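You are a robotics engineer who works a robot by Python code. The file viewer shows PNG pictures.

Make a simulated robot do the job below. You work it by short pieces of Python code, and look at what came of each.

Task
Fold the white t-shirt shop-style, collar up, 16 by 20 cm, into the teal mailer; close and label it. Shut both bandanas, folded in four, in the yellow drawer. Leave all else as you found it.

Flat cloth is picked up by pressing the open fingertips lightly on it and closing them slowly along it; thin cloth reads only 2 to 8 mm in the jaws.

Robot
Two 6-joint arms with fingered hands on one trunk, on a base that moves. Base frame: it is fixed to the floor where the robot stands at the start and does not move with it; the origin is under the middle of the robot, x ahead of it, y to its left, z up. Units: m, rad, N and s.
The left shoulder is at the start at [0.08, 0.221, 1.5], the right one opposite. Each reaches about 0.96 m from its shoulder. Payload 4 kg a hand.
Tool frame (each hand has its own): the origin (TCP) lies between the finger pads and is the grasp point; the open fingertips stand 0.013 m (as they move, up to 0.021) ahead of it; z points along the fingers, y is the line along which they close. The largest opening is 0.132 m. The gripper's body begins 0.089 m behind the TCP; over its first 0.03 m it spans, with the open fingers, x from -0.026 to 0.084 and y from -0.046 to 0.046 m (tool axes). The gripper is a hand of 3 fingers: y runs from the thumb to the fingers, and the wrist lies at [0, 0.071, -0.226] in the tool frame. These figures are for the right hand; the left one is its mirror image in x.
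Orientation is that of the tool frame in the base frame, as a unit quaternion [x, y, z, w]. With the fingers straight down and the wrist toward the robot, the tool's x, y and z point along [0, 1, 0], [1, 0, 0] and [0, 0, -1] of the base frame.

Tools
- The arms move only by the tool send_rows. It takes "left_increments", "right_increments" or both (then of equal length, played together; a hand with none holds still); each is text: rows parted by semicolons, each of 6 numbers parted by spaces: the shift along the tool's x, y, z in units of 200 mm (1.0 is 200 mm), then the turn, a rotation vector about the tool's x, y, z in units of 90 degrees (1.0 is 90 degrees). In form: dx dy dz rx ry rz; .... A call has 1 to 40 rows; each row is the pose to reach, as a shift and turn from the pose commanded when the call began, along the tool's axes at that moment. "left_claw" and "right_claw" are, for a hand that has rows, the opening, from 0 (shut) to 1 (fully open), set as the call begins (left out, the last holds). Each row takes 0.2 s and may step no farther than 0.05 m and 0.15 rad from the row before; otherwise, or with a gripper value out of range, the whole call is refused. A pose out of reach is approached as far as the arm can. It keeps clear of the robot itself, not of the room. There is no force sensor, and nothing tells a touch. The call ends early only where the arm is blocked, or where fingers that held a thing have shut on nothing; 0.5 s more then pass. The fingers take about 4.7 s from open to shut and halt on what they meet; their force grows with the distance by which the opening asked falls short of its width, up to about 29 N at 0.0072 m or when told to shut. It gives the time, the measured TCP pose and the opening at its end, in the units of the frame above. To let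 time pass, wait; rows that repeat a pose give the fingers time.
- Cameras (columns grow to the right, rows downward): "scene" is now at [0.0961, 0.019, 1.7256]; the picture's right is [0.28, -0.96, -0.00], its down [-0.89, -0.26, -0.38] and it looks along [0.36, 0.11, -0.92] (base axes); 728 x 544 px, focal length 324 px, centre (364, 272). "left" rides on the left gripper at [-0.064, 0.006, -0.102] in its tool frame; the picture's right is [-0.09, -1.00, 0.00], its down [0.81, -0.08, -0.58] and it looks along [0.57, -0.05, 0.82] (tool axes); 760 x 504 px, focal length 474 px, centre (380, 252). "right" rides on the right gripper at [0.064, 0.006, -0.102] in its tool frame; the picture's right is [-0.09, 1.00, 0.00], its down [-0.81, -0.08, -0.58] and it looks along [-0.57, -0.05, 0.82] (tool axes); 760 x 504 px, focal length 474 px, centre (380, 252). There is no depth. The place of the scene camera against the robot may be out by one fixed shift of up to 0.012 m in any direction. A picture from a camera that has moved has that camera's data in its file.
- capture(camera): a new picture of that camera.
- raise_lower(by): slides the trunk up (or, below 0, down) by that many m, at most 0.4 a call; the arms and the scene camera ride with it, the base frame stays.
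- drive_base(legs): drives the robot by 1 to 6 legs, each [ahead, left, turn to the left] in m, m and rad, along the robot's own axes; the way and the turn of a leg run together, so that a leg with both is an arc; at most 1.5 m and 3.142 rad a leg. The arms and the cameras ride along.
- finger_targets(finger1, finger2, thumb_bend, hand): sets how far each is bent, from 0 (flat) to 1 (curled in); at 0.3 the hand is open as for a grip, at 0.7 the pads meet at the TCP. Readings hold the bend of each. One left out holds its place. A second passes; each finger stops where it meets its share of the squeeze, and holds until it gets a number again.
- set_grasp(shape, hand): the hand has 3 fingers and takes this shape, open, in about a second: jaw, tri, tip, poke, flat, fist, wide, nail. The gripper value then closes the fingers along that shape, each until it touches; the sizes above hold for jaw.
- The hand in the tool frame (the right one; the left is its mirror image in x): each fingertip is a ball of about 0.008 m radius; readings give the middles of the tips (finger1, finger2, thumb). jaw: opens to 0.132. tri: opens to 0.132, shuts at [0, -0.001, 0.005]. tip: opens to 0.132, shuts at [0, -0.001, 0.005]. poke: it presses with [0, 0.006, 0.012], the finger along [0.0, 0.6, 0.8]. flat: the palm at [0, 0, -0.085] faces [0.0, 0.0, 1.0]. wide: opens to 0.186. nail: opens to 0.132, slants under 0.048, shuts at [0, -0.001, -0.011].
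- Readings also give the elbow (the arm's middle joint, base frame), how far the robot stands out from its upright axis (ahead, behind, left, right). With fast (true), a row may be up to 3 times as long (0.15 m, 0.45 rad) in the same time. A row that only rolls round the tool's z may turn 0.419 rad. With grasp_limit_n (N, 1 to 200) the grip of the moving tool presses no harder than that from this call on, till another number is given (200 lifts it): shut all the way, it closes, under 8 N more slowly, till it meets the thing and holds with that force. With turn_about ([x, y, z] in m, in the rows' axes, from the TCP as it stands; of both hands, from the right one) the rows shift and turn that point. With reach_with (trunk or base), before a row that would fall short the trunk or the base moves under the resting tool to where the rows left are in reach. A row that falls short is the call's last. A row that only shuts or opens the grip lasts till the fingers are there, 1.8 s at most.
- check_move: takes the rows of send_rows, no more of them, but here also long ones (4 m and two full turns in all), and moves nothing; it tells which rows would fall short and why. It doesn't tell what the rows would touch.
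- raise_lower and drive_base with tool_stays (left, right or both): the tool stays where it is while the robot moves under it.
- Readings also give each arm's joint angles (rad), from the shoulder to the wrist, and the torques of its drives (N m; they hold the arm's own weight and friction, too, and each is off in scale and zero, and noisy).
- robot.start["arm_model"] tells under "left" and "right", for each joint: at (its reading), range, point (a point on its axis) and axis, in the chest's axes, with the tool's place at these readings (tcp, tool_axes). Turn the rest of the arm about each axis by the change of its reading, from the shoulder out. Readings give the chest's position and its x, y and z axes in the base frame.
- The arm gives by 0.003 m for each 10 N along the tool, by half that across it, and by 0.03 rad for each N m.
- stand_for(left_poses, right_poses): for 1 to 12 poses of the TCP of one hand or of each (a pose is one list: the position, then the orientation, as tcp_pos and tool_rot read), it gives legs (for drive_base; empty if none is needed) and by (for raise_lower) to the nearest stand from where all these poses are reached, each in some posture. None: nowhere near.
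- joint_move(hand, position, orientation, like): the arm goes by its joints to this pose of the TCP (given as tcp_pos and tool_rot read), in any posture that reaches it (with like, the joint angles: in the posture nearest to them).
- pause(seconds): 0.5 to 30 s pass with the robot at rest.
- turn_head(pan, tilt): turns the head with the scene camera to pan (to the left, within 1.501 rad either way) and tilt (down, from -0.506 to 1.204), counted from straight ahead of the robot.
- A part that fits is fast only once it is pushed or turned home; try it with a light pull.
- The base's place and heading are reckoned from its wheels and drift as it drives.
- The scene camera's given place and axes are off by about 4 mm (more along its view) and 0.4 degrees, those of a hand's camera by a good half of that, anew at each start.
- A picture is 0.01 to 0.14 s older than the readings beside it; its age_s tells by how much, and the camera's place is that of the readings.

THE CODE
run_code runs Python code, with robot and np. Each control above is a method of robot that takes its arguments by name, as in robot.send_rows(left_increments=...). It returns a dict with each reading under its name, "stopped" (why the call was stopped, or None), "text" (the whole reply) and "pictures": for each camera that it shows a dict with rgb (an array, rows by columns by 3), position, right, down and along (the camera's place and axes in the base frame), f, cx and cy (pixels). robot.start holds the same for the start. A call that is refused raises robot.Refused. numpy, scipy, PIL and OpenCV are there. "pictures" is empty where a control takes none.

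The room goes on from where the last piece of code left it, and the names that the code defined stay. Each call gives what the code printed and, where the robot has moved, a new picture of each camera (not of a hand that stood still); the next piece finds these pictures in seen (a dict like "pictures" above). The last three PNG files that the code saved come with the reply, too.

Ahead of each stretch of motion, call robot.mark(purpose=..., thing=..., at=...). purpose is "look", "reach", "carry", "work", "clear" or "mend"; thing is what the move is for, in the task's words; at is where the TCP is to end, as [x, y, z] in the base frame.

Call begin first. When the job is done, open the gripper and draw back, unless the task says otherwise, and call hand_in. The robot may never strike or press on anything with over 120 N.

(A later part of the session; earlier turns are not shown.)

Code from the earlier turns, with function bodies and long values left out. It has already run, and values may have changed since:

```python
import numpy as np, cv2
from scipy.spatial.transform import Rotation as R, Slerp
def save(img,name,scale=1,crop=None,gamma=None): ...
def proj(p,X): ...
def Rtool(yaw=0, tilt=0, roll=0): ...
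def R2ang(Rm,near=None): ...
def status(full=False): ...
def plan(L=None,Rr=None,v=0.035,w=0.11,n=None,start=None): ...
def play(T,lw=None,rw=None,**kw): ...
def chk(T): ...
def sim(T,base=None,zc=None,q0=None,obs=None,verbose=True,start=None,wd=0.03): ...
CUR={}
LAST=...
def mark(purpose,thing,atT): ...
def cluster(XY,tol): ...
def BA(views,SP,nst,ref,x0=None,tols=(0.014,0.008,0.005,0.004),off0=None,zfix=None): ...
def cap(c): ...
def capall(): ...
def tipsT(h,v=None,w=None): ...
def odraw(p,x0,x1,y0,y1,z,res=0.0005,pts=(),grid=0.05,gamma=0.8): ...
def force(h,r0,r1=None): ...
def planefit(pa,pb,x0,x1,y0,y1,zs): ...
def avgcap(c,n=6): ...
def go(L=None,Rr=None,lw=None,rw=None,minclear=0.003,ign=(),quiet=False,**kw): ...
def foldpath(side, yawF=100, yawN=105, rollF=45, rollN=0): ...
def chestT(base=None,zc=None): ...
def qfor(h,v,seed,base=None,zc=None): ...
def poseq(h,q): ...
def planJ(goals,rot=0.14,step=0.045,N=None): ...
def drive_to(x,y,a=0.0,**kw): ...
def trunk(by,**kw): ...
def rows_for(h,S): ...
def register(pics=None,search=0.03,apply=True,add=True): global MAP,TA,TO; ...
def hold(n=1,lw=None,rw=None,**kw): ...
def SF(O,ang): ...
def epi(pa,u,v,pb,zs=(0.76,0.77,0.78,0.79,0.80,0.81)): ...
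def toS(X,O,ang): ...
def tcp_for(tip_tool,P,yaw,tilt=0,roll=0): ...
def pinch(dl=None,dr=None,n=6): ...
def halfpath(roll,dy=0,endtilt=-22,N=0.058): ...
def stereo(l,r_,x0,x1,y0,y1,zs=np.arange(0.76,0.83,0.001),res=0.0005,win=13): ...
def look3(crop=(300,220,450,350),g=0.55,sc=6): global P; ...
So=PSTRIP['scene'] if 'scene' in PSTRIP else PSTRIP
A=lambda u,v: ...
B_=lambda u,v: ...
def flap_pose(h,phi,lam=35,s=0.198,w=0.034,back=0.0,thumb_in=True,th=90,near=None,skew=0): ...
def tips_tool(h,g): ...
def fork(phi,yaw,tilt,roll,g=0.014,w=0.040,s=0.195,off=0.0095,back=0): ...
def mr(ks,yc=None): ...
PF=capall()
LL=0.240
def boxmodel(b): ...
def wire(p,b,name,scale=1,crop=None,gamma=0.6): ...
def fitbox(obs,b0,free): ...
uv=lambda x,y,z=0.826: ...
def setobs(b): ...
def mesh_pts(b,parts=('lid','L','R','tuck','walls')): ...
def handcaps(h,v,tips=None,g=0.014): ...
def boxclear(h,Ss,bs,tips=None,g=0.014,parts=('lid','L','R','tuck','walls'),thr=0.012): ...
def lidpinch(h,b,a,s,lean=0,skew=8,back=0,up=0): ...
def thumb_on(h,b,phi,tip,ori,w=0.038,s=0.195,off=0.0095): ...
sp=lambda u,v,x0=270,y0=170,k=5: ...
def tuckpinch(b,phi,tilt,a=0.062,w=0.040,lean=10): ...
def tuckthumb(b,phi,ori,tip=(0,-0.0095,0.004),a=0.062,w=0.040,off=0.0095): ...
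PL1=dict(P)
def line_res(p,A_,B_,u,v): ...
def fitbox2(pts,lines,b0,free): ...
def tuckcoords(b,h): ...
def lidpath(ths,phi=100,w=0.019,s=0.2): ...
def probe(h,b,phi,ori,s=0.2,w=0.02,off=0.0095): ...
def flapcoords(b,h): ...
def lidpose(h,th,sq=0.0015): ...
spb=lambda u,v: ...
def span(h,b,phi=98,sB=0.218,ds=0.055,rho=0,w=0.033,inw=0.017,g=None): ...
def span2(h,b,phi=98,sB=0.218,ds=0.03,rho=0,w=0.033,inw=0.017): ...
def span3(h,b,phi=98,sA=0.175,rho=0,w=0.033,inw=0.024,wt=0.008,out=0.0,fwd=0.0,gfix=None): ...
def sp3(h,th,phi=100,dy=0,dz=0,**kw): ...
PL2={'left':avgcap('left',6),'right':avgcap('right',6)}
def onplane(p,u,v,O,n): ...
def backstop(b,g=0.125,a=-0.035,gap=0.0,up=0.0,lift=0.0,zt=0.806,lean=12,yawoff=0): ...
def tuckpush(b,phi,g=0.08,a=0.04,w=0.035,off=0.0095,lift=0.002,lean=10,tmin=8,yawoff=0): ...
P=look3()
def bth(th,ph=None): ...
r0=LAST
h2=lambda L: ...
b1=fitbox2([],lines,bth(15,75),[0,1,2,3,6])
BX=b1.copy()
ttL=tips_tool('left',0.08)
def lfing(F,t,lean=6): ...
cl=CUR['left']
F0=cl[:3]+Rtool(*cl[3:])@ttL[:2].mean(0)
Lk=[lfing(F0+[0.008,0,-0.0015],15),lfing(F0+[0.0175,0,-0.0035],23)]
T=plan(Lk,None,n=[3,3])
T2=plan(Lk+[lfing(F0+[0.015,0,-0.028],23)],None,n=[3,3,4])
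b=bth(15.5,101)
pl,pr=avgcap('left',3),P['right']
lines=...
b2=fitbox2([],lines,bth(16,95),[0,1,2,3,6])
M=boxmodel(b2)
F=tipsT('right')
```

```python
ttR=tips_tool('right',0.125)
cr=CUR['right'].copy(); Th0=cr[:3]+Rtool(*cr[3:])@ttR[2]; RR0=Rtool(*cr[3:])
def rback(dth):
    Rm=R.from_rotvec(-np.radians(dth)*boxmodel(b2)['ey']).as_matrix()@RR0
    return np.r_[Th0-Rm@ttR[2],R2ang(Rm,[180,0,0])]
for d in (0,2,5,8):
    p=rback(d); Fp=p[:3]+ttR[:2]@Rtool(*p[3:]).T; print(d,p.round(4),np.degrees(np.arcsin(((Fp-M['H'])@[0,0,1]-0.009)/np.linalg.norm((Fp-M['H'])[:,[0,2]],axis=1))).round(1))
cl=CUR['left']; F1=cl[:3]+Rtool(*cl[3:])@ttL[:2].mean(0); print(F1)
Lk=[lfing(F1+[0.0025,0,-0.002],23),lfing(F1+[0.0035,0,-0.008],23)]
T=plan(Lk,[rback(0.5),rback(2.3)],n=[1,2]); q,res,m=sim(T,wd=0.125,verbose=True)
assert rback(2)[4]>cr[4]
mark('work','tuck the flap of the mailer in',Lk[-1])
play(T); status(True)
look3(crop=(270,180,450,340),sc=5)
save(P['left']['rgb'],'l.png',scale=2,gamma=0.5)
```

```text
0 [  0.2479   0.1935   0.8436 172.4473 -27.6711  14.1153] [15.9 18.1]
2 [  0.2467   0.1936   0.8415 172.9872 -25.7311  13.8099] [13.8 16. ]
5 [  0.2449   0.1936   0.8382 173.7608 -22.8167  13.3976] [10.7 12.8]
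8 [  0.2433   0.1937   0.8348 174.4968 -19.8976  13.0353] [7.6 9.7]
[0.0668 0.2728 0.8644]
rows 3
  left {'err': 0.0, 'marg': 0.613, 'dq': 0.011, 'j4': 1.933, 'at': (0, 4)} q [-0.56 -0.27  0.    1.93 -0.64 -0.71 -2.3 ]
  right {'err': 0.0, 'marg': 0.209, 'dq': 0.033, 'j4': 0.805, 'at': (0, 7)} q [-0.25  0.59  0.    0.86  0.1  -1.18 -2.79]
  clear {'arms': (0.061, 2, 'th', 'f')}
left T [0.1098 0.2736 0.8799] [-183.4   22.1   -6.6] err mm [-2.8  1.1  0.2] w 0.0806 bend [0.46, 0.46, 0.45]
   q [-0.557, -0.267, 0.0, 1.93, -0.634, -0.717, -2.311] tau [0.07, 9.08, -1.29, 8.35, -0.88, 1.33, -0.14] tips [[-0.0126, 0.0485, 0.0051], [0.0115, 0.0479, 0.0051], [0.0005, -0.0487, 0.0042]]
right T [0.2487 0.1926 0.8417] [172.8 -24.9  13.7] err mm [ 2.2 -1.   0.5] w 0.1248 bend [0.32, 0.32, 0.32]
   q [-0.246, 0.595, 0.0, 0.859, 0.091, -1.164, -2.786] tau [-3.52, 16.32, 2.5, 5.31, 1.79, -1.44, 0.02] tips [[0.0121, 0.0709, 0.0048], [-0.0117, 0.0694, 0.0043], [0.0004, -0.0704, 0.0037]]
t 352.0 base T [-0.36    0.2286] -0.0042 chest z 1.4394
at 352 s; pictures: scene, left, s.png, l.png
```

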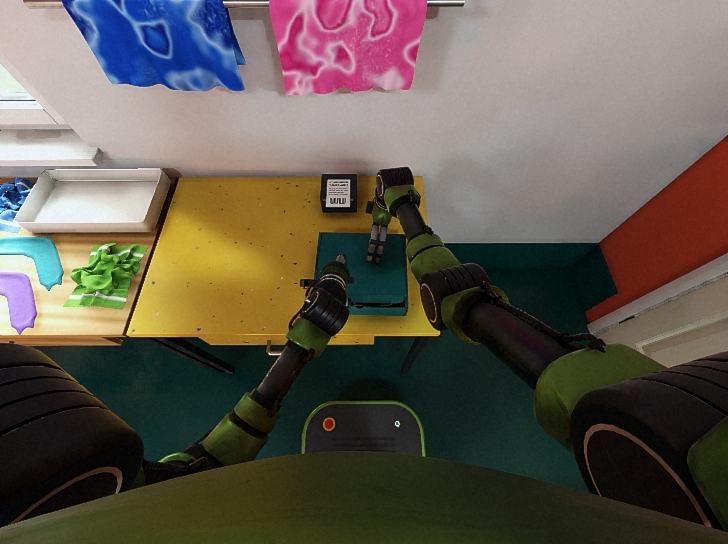

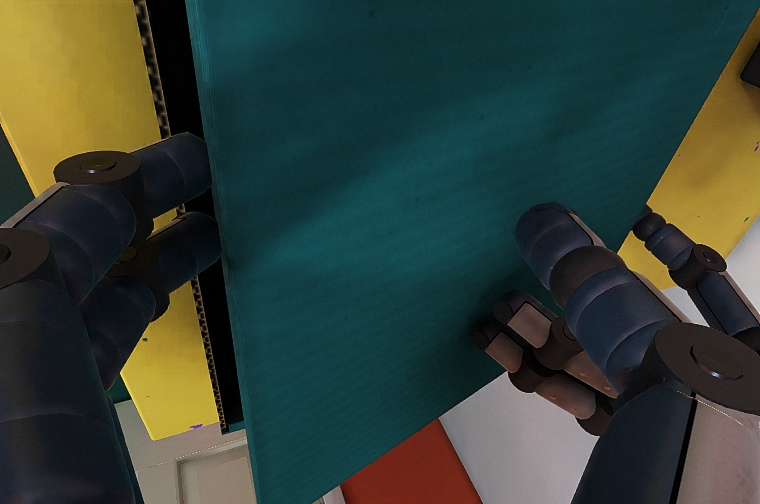

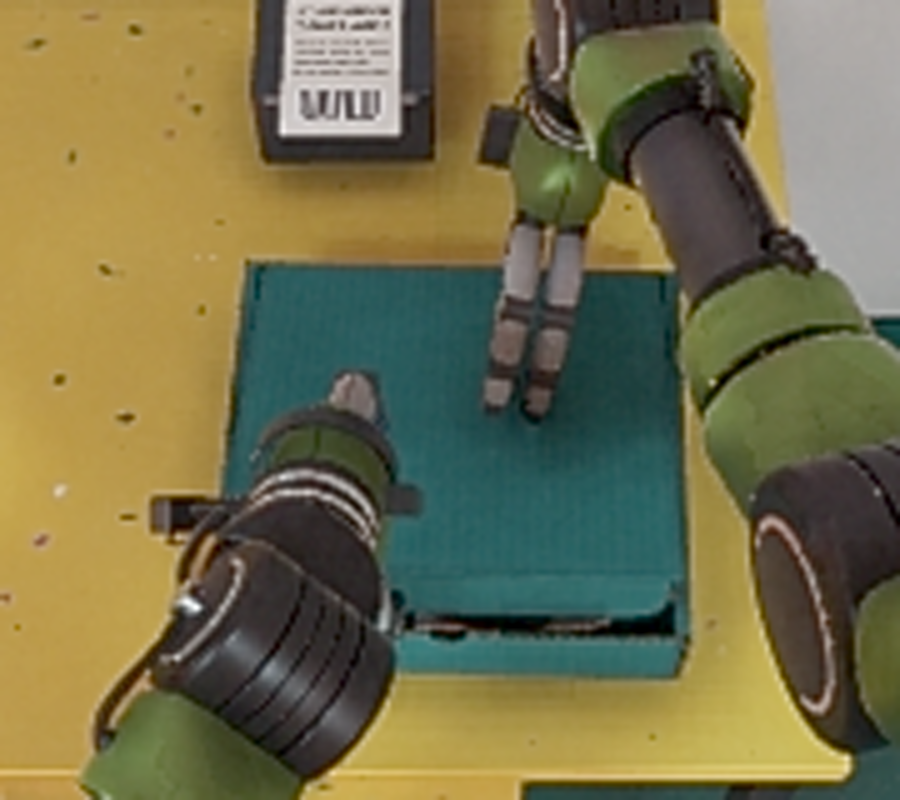

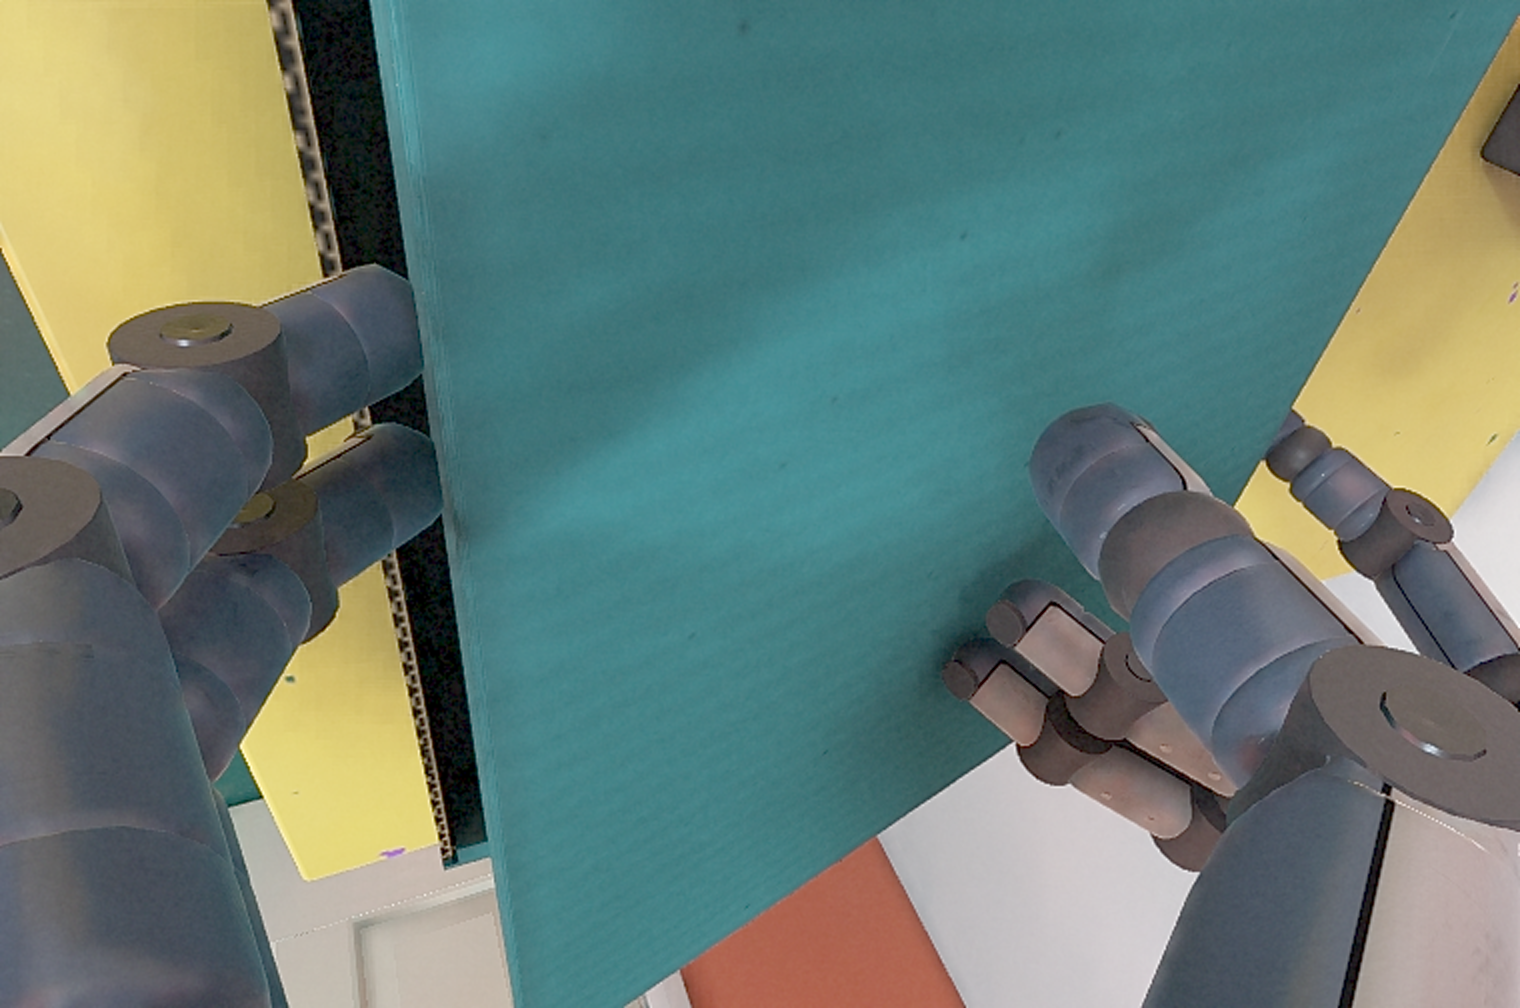

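```python
Lk=[lfing(F1+[0.0005,0,-0.016],23),lfing(F1+[-0.004,0,-0.024],22)]
T=plan(Lk,[rback(4.3),rback(6.3)],n=[2,2]); q,res,m=sim(T,wd=0.125,verbose=True)
mark('work','tuck the flap of the mailer in',Lk[-1])
play(T); status(True)
look3(crop=(270,180,450,340),sc=5)
save(P['left']['rgb'],'l.png',scale=2,gamma=0.5); print(tipsT('left').round(4))
```

```text
rows 4
  left {'err': 0.0, 'marg': 0.64, 'dq': 0.019, 'j4': 1.898, 'at': (0, 4)} q [-0.57 -0.28  0.    1.9  -0.66 -0.69 -2.27]
  right {'err': 0.0, 'marg': 0.215, 'dq': 0.032, 'j4': 0.888, 'at': (0, 7)} q [-0.26  0.52  0.    0.97  0.08 -1.15 -2.78]
  clear {'arms': (0.058, 3, 'th', 'f')}
left T [0.1037 0.2737 0.8626] [-183.5   21.4   -6.4] err mm [-1.8  1.3 -0.4] w 0.0806 bend [0.46, 0.46, 0.45]
   q [-0.567, -0.274, 0.0, 1.89, -0.665, -0.696, -2.269] tau [-0.13, 8.42, -1.95, 8.07, -0.6, 1.08, -0.04] tips [[-0.0127, 0.0467, 0.0049], [0.0115, 0.0479, 0.0051], [0.0005, -0.0487, 0.0042]]
right T [0.2458 0.1929 0.8373] [173.9 -21.4  13.1] err mm [ 1.6 -0.7  0.6] w 0.1243 bend [0.32, 0.32, 0.33]
   q [-0.255, 0.529, 0.0, 0.963, 0.07, -1.138, -2.777] tau [-2.49, 16.0, 2.48, 5.73, 1.53, -0.72, -0.01] tips [[0.0121, 0.0709, 0.0048], [-0.0117, 0.0694, 0.0043], [0.0, -0.0707, 0.004]]
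t 353.5 base T [-0.36    0.2287] -0.0042 chest z 1.4394
[[0.0628 0.2868 0.8397]
 [0.0604 0.2628 0.8412]
 [0.1504 0.2718 0.8767]]
at 354 s; pictures: scene, right, left, s.png, l.png
```

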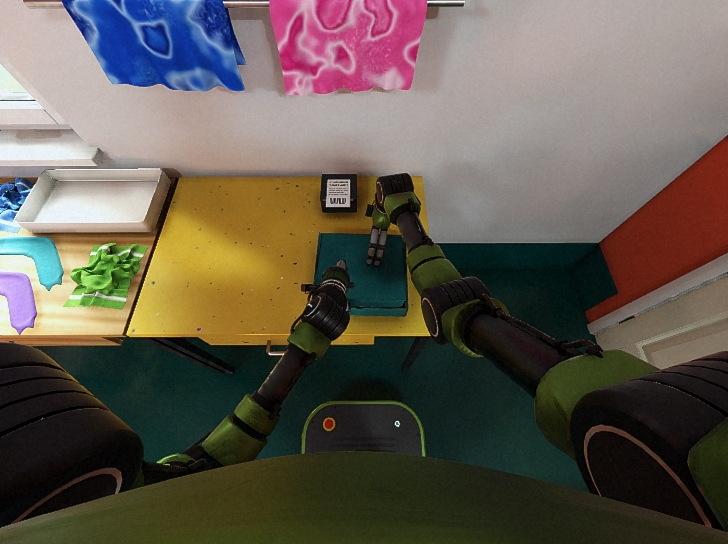

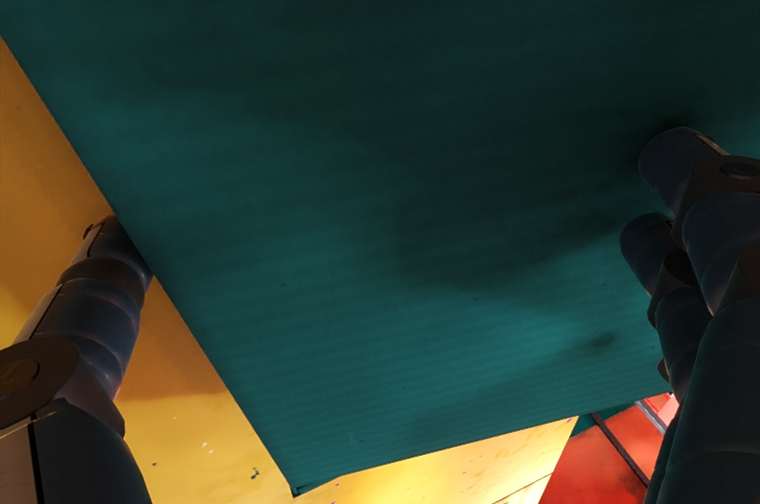

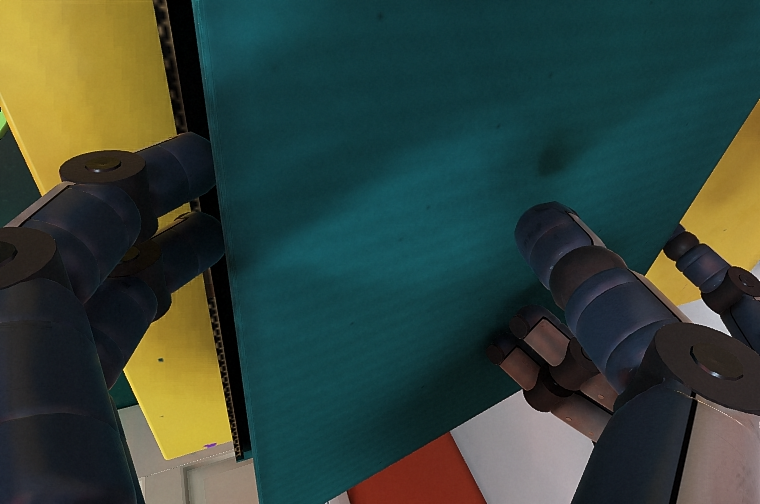

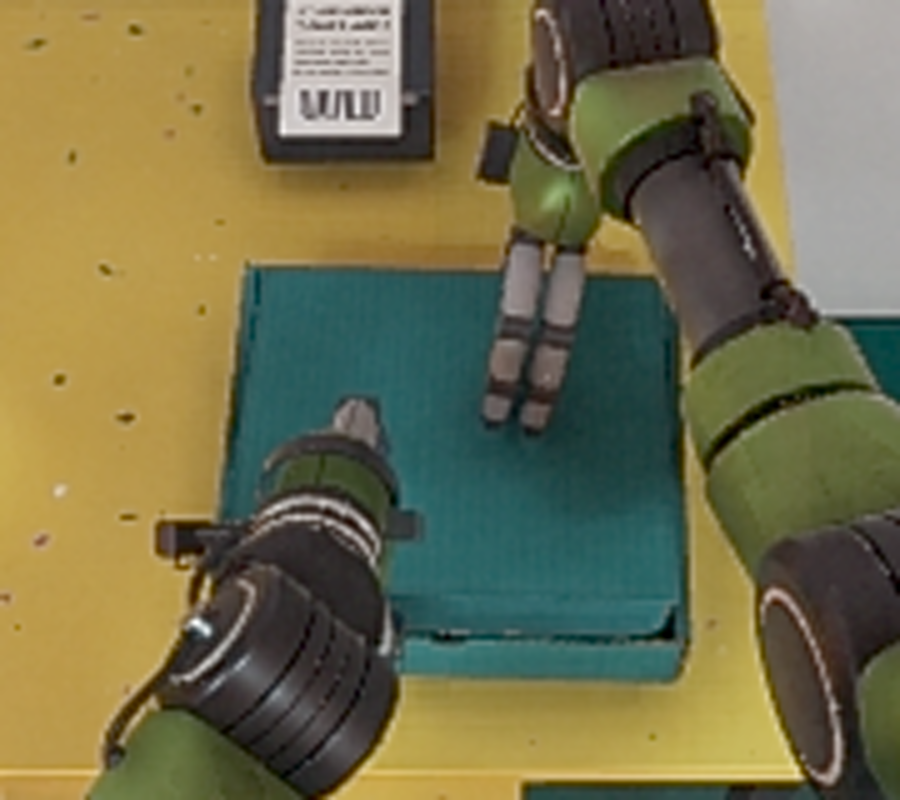

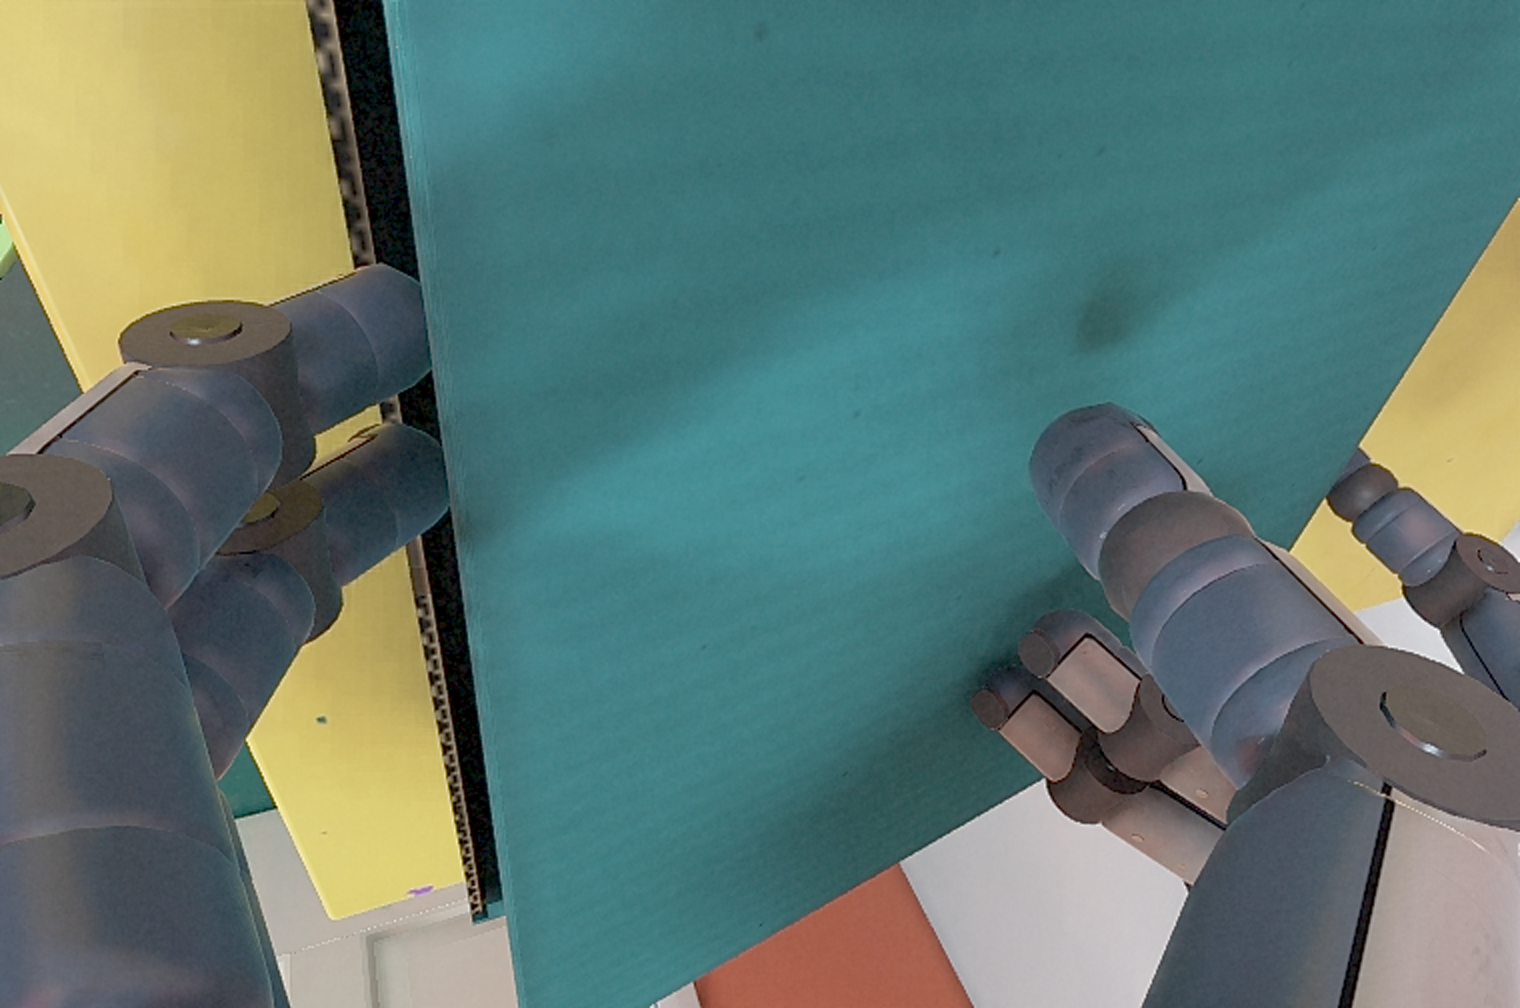

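```python
def lthumb(Th,t,lean=6):
    p=lfing([0,0,0],t,lean); Rm=Rtool(*p[3:]); return np.r_[np.array(Th)-Rm@ttL[2],p[3:]]
k1=lfing([0.054,0.2728,0.8395],17); k2=lfing([0.047,0.2728,0.835],12)
th2=k2[:3]+Rtool(*k2[3:])@ttL[2]; print(th2)
k3=lthumb([th2[0]-0.0005,th2[1],0.8335],8); print(k3[:3]+ttL@Rtool(*k3[3:]).T)
T=plan([k1,k2,k3],None,n=[2,2,5]); q,res,m=sim(T,wd=0.125,verbose=True)
assert res['left']['err']<1e-3
mark('work','press the lid of the mailer shut',k3)
r0=LAST
play(T); status(True)
look3(crop=(270,180,450,340),sc=5)
save(P['left']['rgb'],'l.png',scale=2,gamma=0.5); save(P['right']['rgb'],'r.png',scale=2,gamma=0.5); print(tipsT('left').round(4))
```

```text
[0.1417 0.271  0.8561]
[[0.0457 0.2848 0.8178]
 [0.0448 0.2609 0.8203]
 [0.1412 0.271  0.8335]]
rows 9
  left {'err': 0.0, 'marg': 0.515, 'dq': 0.067, 'j4': 1.824, 'at': (8, 7)} q [-0.51 -0.2   0.    1.82 -0.38 -0.86 -2.49]
  clear {'arms': (0.057, 2, 'th', 'f')}
left T [0.0915 0.2727 0.832 ] [-182.     8.3   -6.3] err mm [-0.6  0.3  1.4] w 0.0797 bend [0.46, 0.46, 0.46]
   q [-0.506, -0.197, 0.0, 1.82, -0.384, -0.843, -2.48] tau [-0.8, 4.7, -1.1, 5.01, -0.24, -0.36, -0.11] tips [[-0.0121, 0.0483, 0.0049], [0.0115, 0.0479, 0.0051], [0.0002, -0.0498, 0.0043]]
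right T [0.2438 0.1939 0.837 ] [174.1 -21.5  13.3] err mm [-0.4  0.2  0.3] w 0.1253 bend [0.32, 0.32, 0.32]
   q [-0.255, 0.527, 0.0, 0.963, 0.079, -1.14, -2.784] tau [-0.62, 18.64, 2.51, 6.53, 0.52, 0.48, -0.11] tips [[0.0121, 0.0709, 0.0048], [-0.0117, 0.0694, 0.0043], [0.0005, -0.0727, 0.0045]]
t 355.9 base T [-0.36    0.2287] -0.0042 chest z 1.4394
[[0.0449 0.2851 0.8188]
 [0.0445 0.2616 0.8211]
 [0.1414 0.2711 0.8351]]
at 356 s; pictures: scene, left, s.png, l.png, r.png
```

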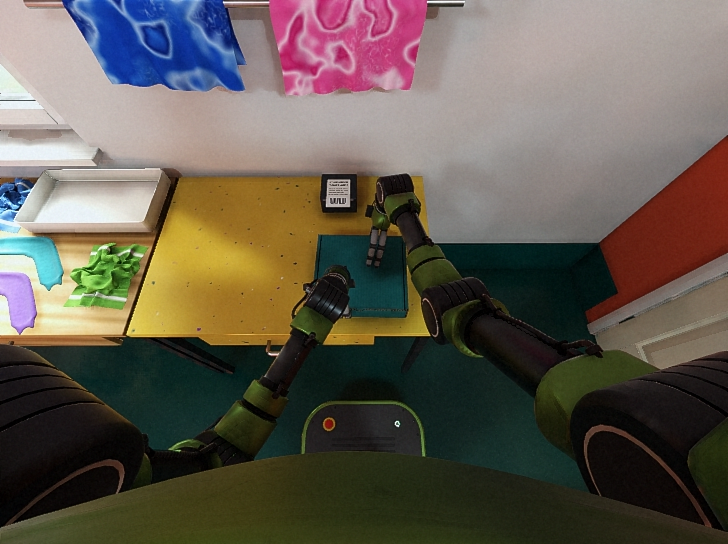

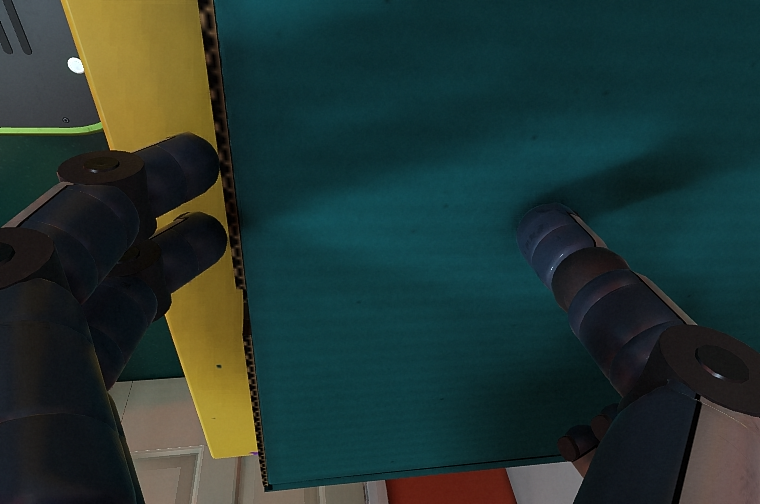

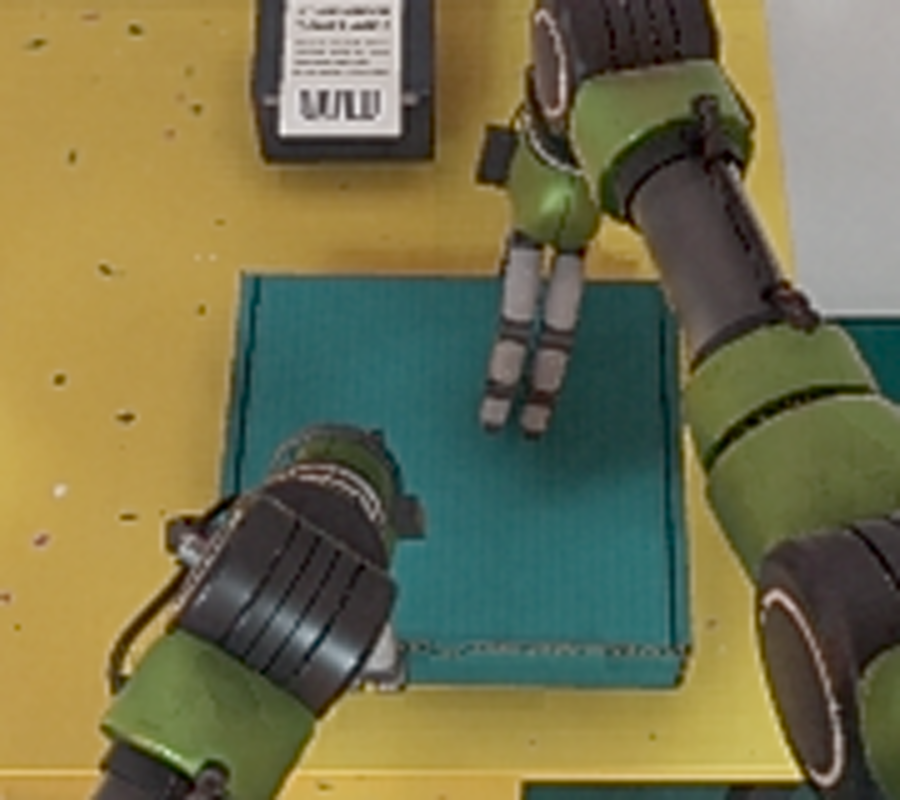

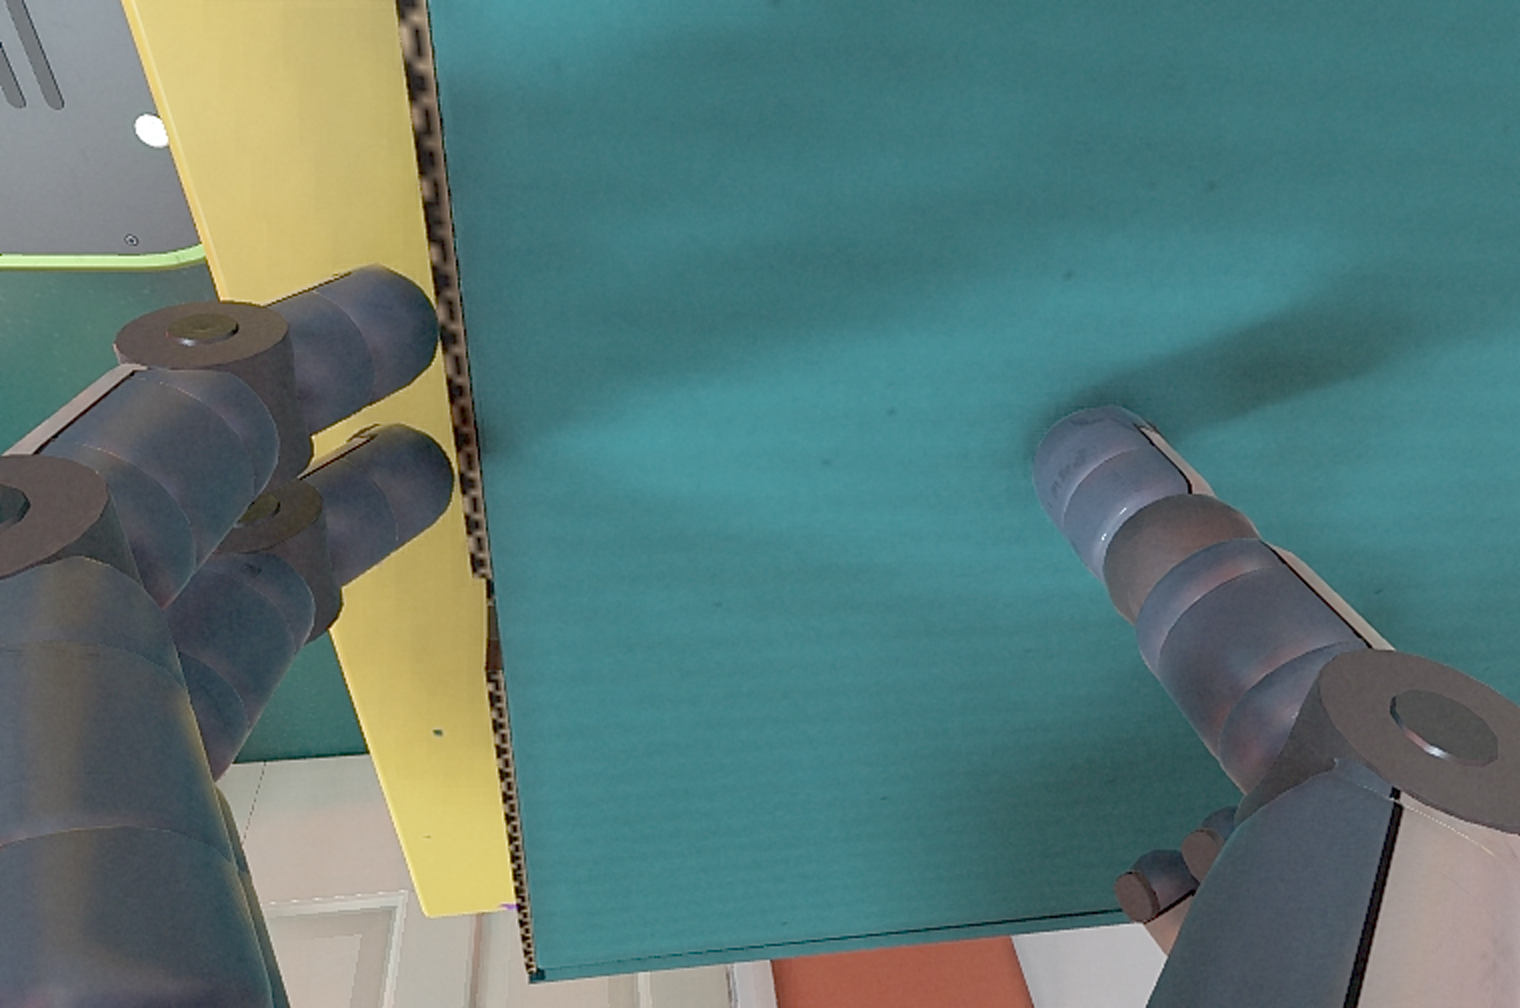

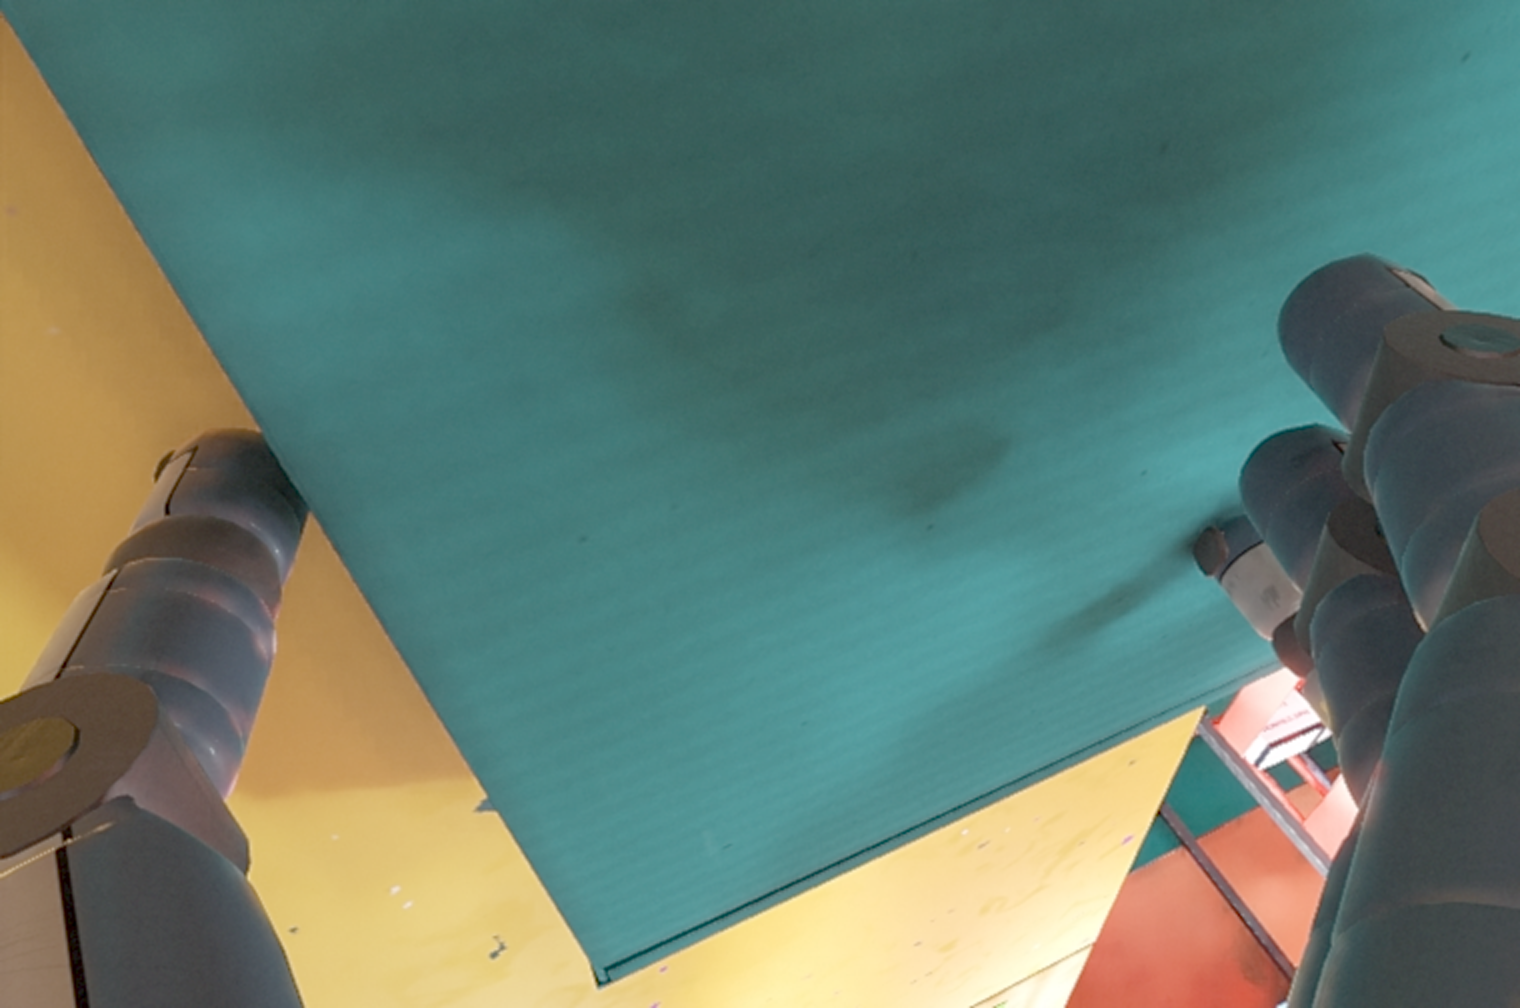

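```python
Pa=P; ra=LAST
k4=k3+[0,0,-0.003,0,0,0]
T=plan([k4],None,n=[1])
mark('work','press the lid of the mailer shut',k4)
play(T); status(True); print(force('left',ra))
look3(crop=(270,180,450,340),sc=5)
print(tipsT('left').round(4))
save(np.vstack([Pa['left']['rgb'][400:504,220:620],P['left']['rgb'][400:504,220:620]]),'l.png',scale=4,gamma=0.5)
save(np.hstack([Pa['right']['rgb'][300:504,480:680],P['right']['rgb'][300:504,480:680]]),'r.png',scale=4,gamma=0.5)
```

```text
left T [0.0919 0.2728 0.8303] [-182.     8.6   -6.5] err mm [-0.2  0.3  2.7] w 0.0799 bend [0.46, 0.46, 0.46]
   q [-0.506, -0.197, 0.0, 1.813, -0.389, -0.834, -2.475] tau [-0.62, 4.13, -1.69, 4.7, -0.11, -0.4, -0.21] tips [[-0.0121, 0.0483, 0.0049], [0.0115, 0.0479, 0.0051], [0.0002, -0.0494, 0.0039]]
right T [0.2436 0.194  0.837 ] [174.1 -21.5  13.3] err mm [-0.6  0.4  0.3] w 0.1253 bend [0.32, 0.32, 0.32]
   q [-0.255, 0.527, 0.0, 0.963, 0.079, -1.14, -2.784] tau [-0.59, 18.94, 2.62, 6.25, 0.51, 0.56, -0.11] tips [[0.0121, 0.0709, 0.0048], [-0.0117, 0.0694, 0.0043], [0.0005, -0.0727, 0.0045]]
t 356.7 base T [-0.36    0.2287] -0.0042 chest z 1.4394
[ 0.4 -0.4  0.5]
[[0.0453 0.2851 0.8168]
 [0.045  0.2616 0.8192]
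 [0.1413 0.2713 0.834 ]]
at 357 s; pictures: scene, s.png, l.png, r.png
```

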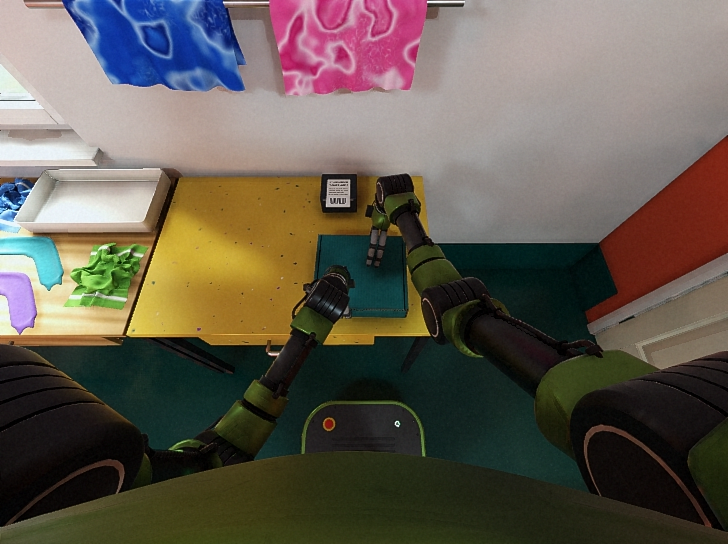

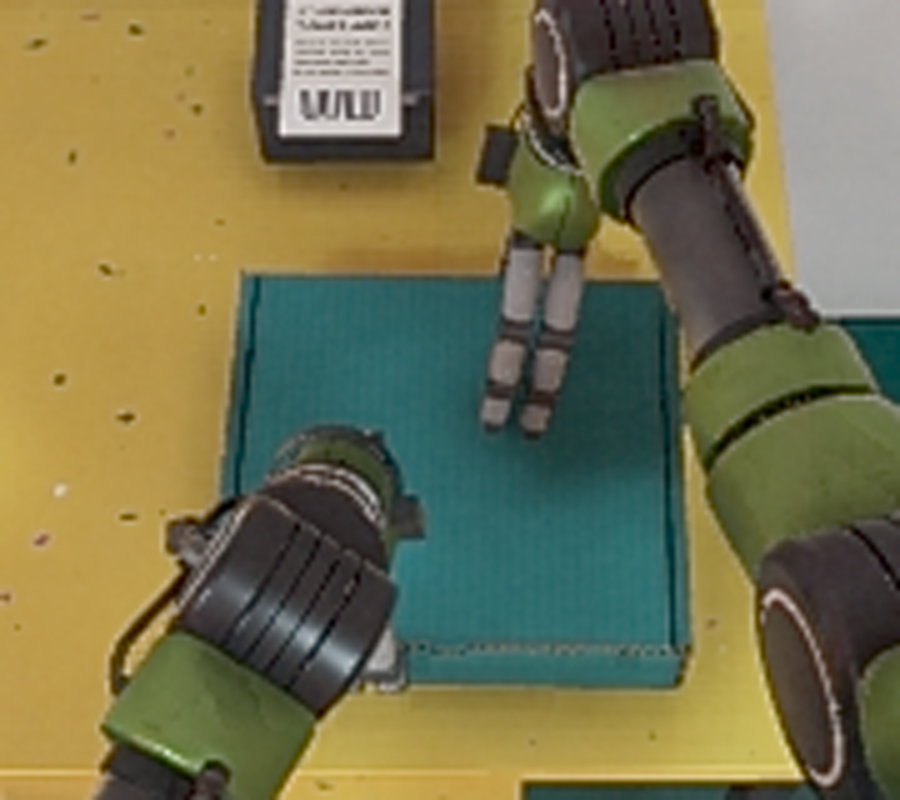

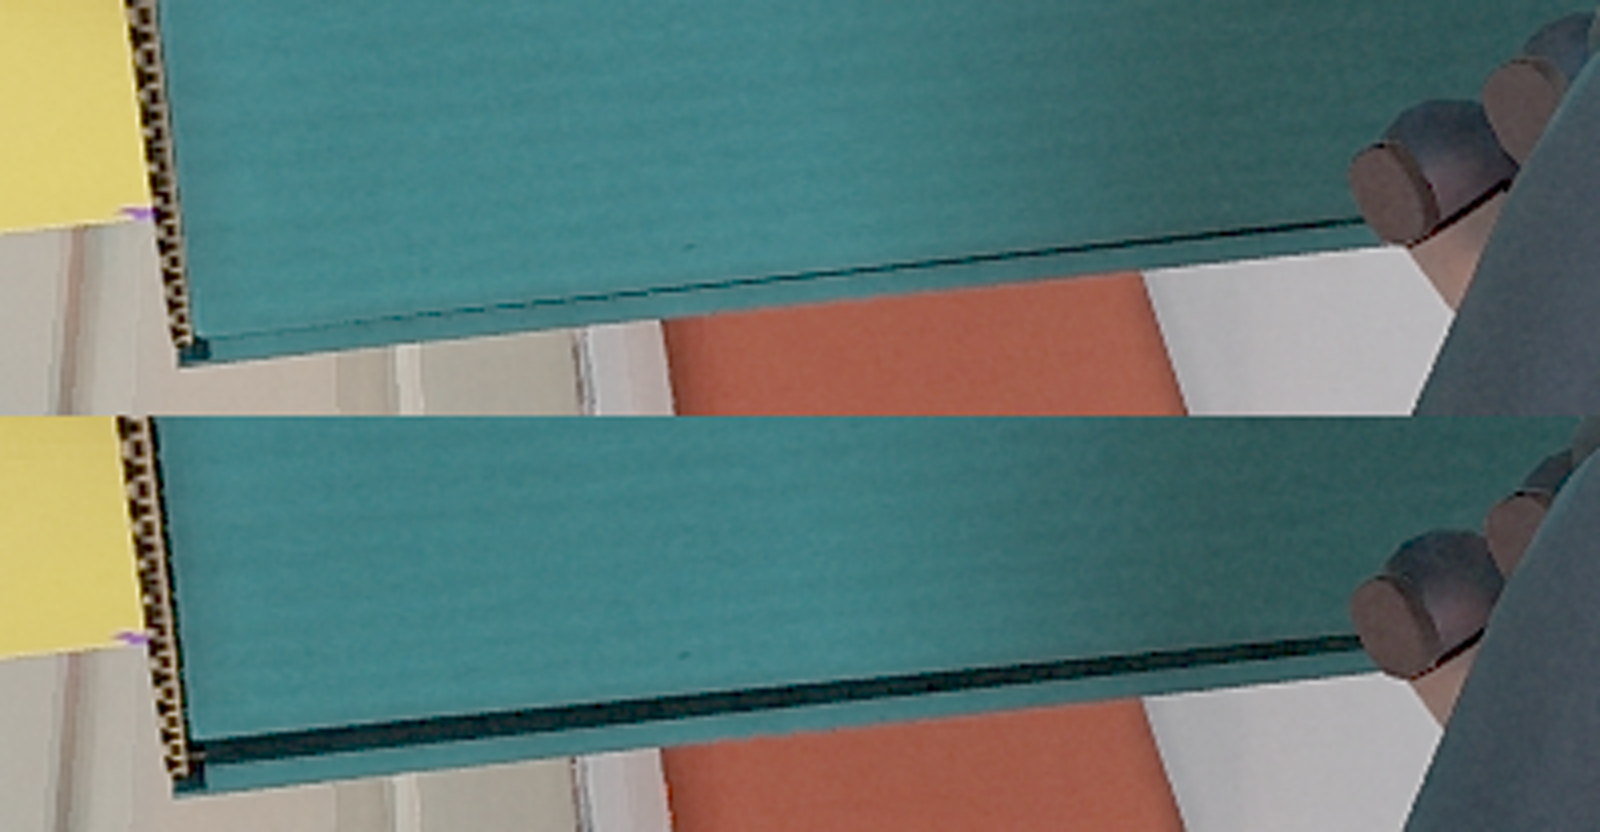

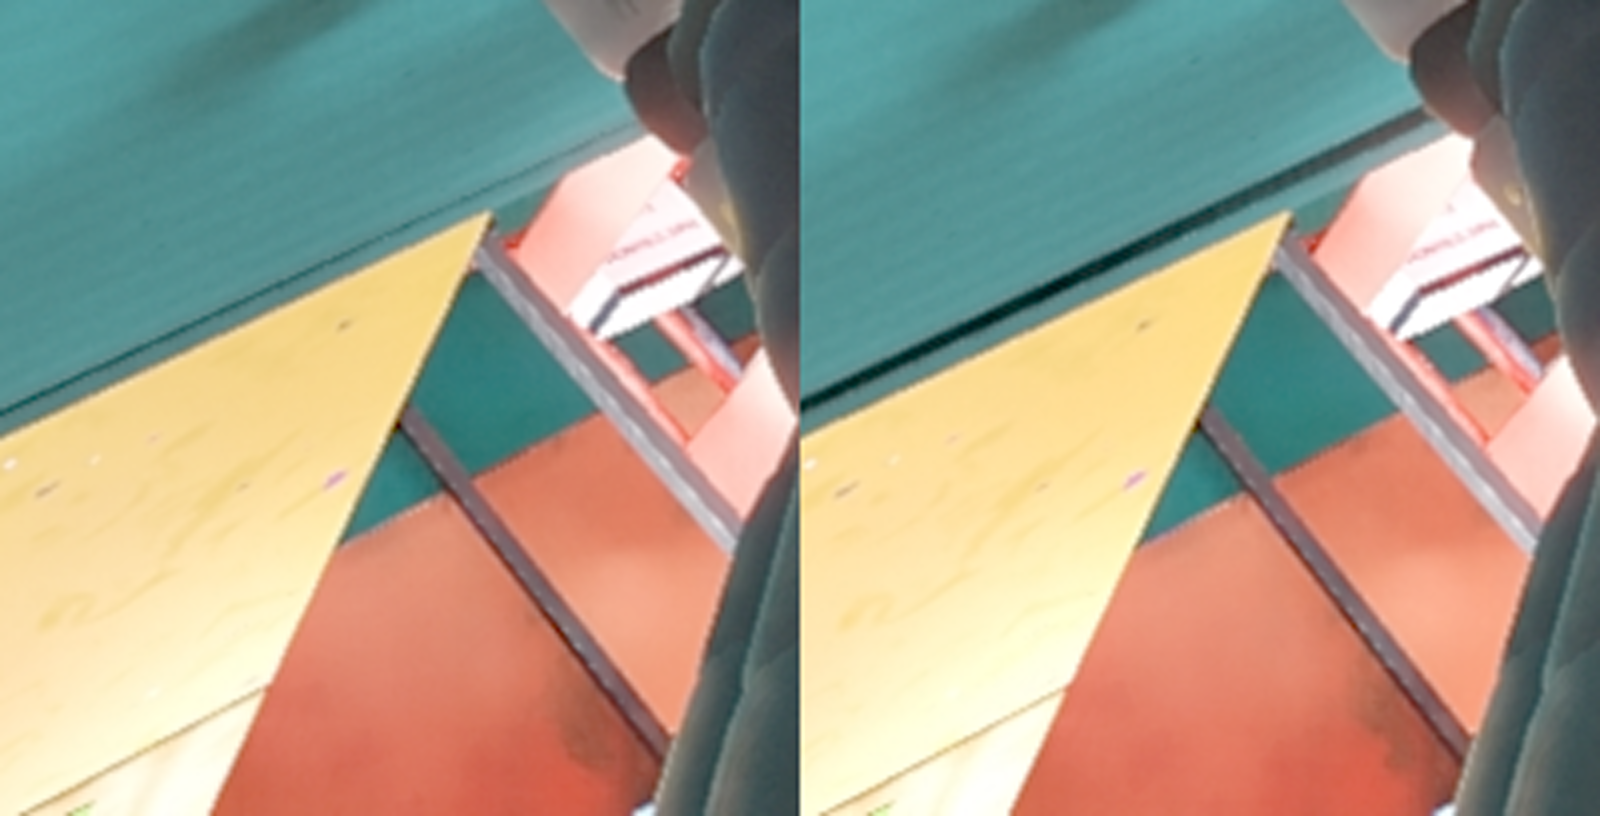

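```python
for nm,p in (('PL1r',PL1['right']),('PL2l',PL2['left']),('PFl',PF['left']),('PFr',PF['right'])):
    print(nm,p['position'].round(3),p['along'].round(2),[np.round(proj(p,X)[:2]) for X in (np.array([0.5,0.31,0.83]),)])
im=np.vstack([np.hstack([PL1['right']['rgb'],PL2['left']['rgb']]),np.hstack([PF['left']['rgb'],PF['right']['rgb']])])
save(im,'a.png',gamma=0.55)
S1=avgcap('scene',8); save(S1['rgb'],'s.png',scale=14,crop=(305,160,375,225),gamma=0.6)
print(np.round(proj(So,np.array([0.5,0.31,0.83]))[:2]),So['position'],S1['position'])
```

```text
PL1r [ 0.25  -0.07   1.036] [ 0.4   0.91 -0.1 ] [array([288.,  94.])]
PL2l [0.16  0.418 1.098] [ 0.86 -0.15 -0.49] [array([442., 198.])]
PFl [0.243 0.47  1.118] [ 0.39 -0.84 -0.37] [array([593.,  -3.])]
PFr [ 0.245 -0.099  1.114] [ 0.39  0.84 -0.37] [array([332., 176.])]
[471. 176.] [-0.1675  0.6258  1.5372] [-0.2605  0.2248  1.6675]
at 357 s; pictures: a.png, s.png
```

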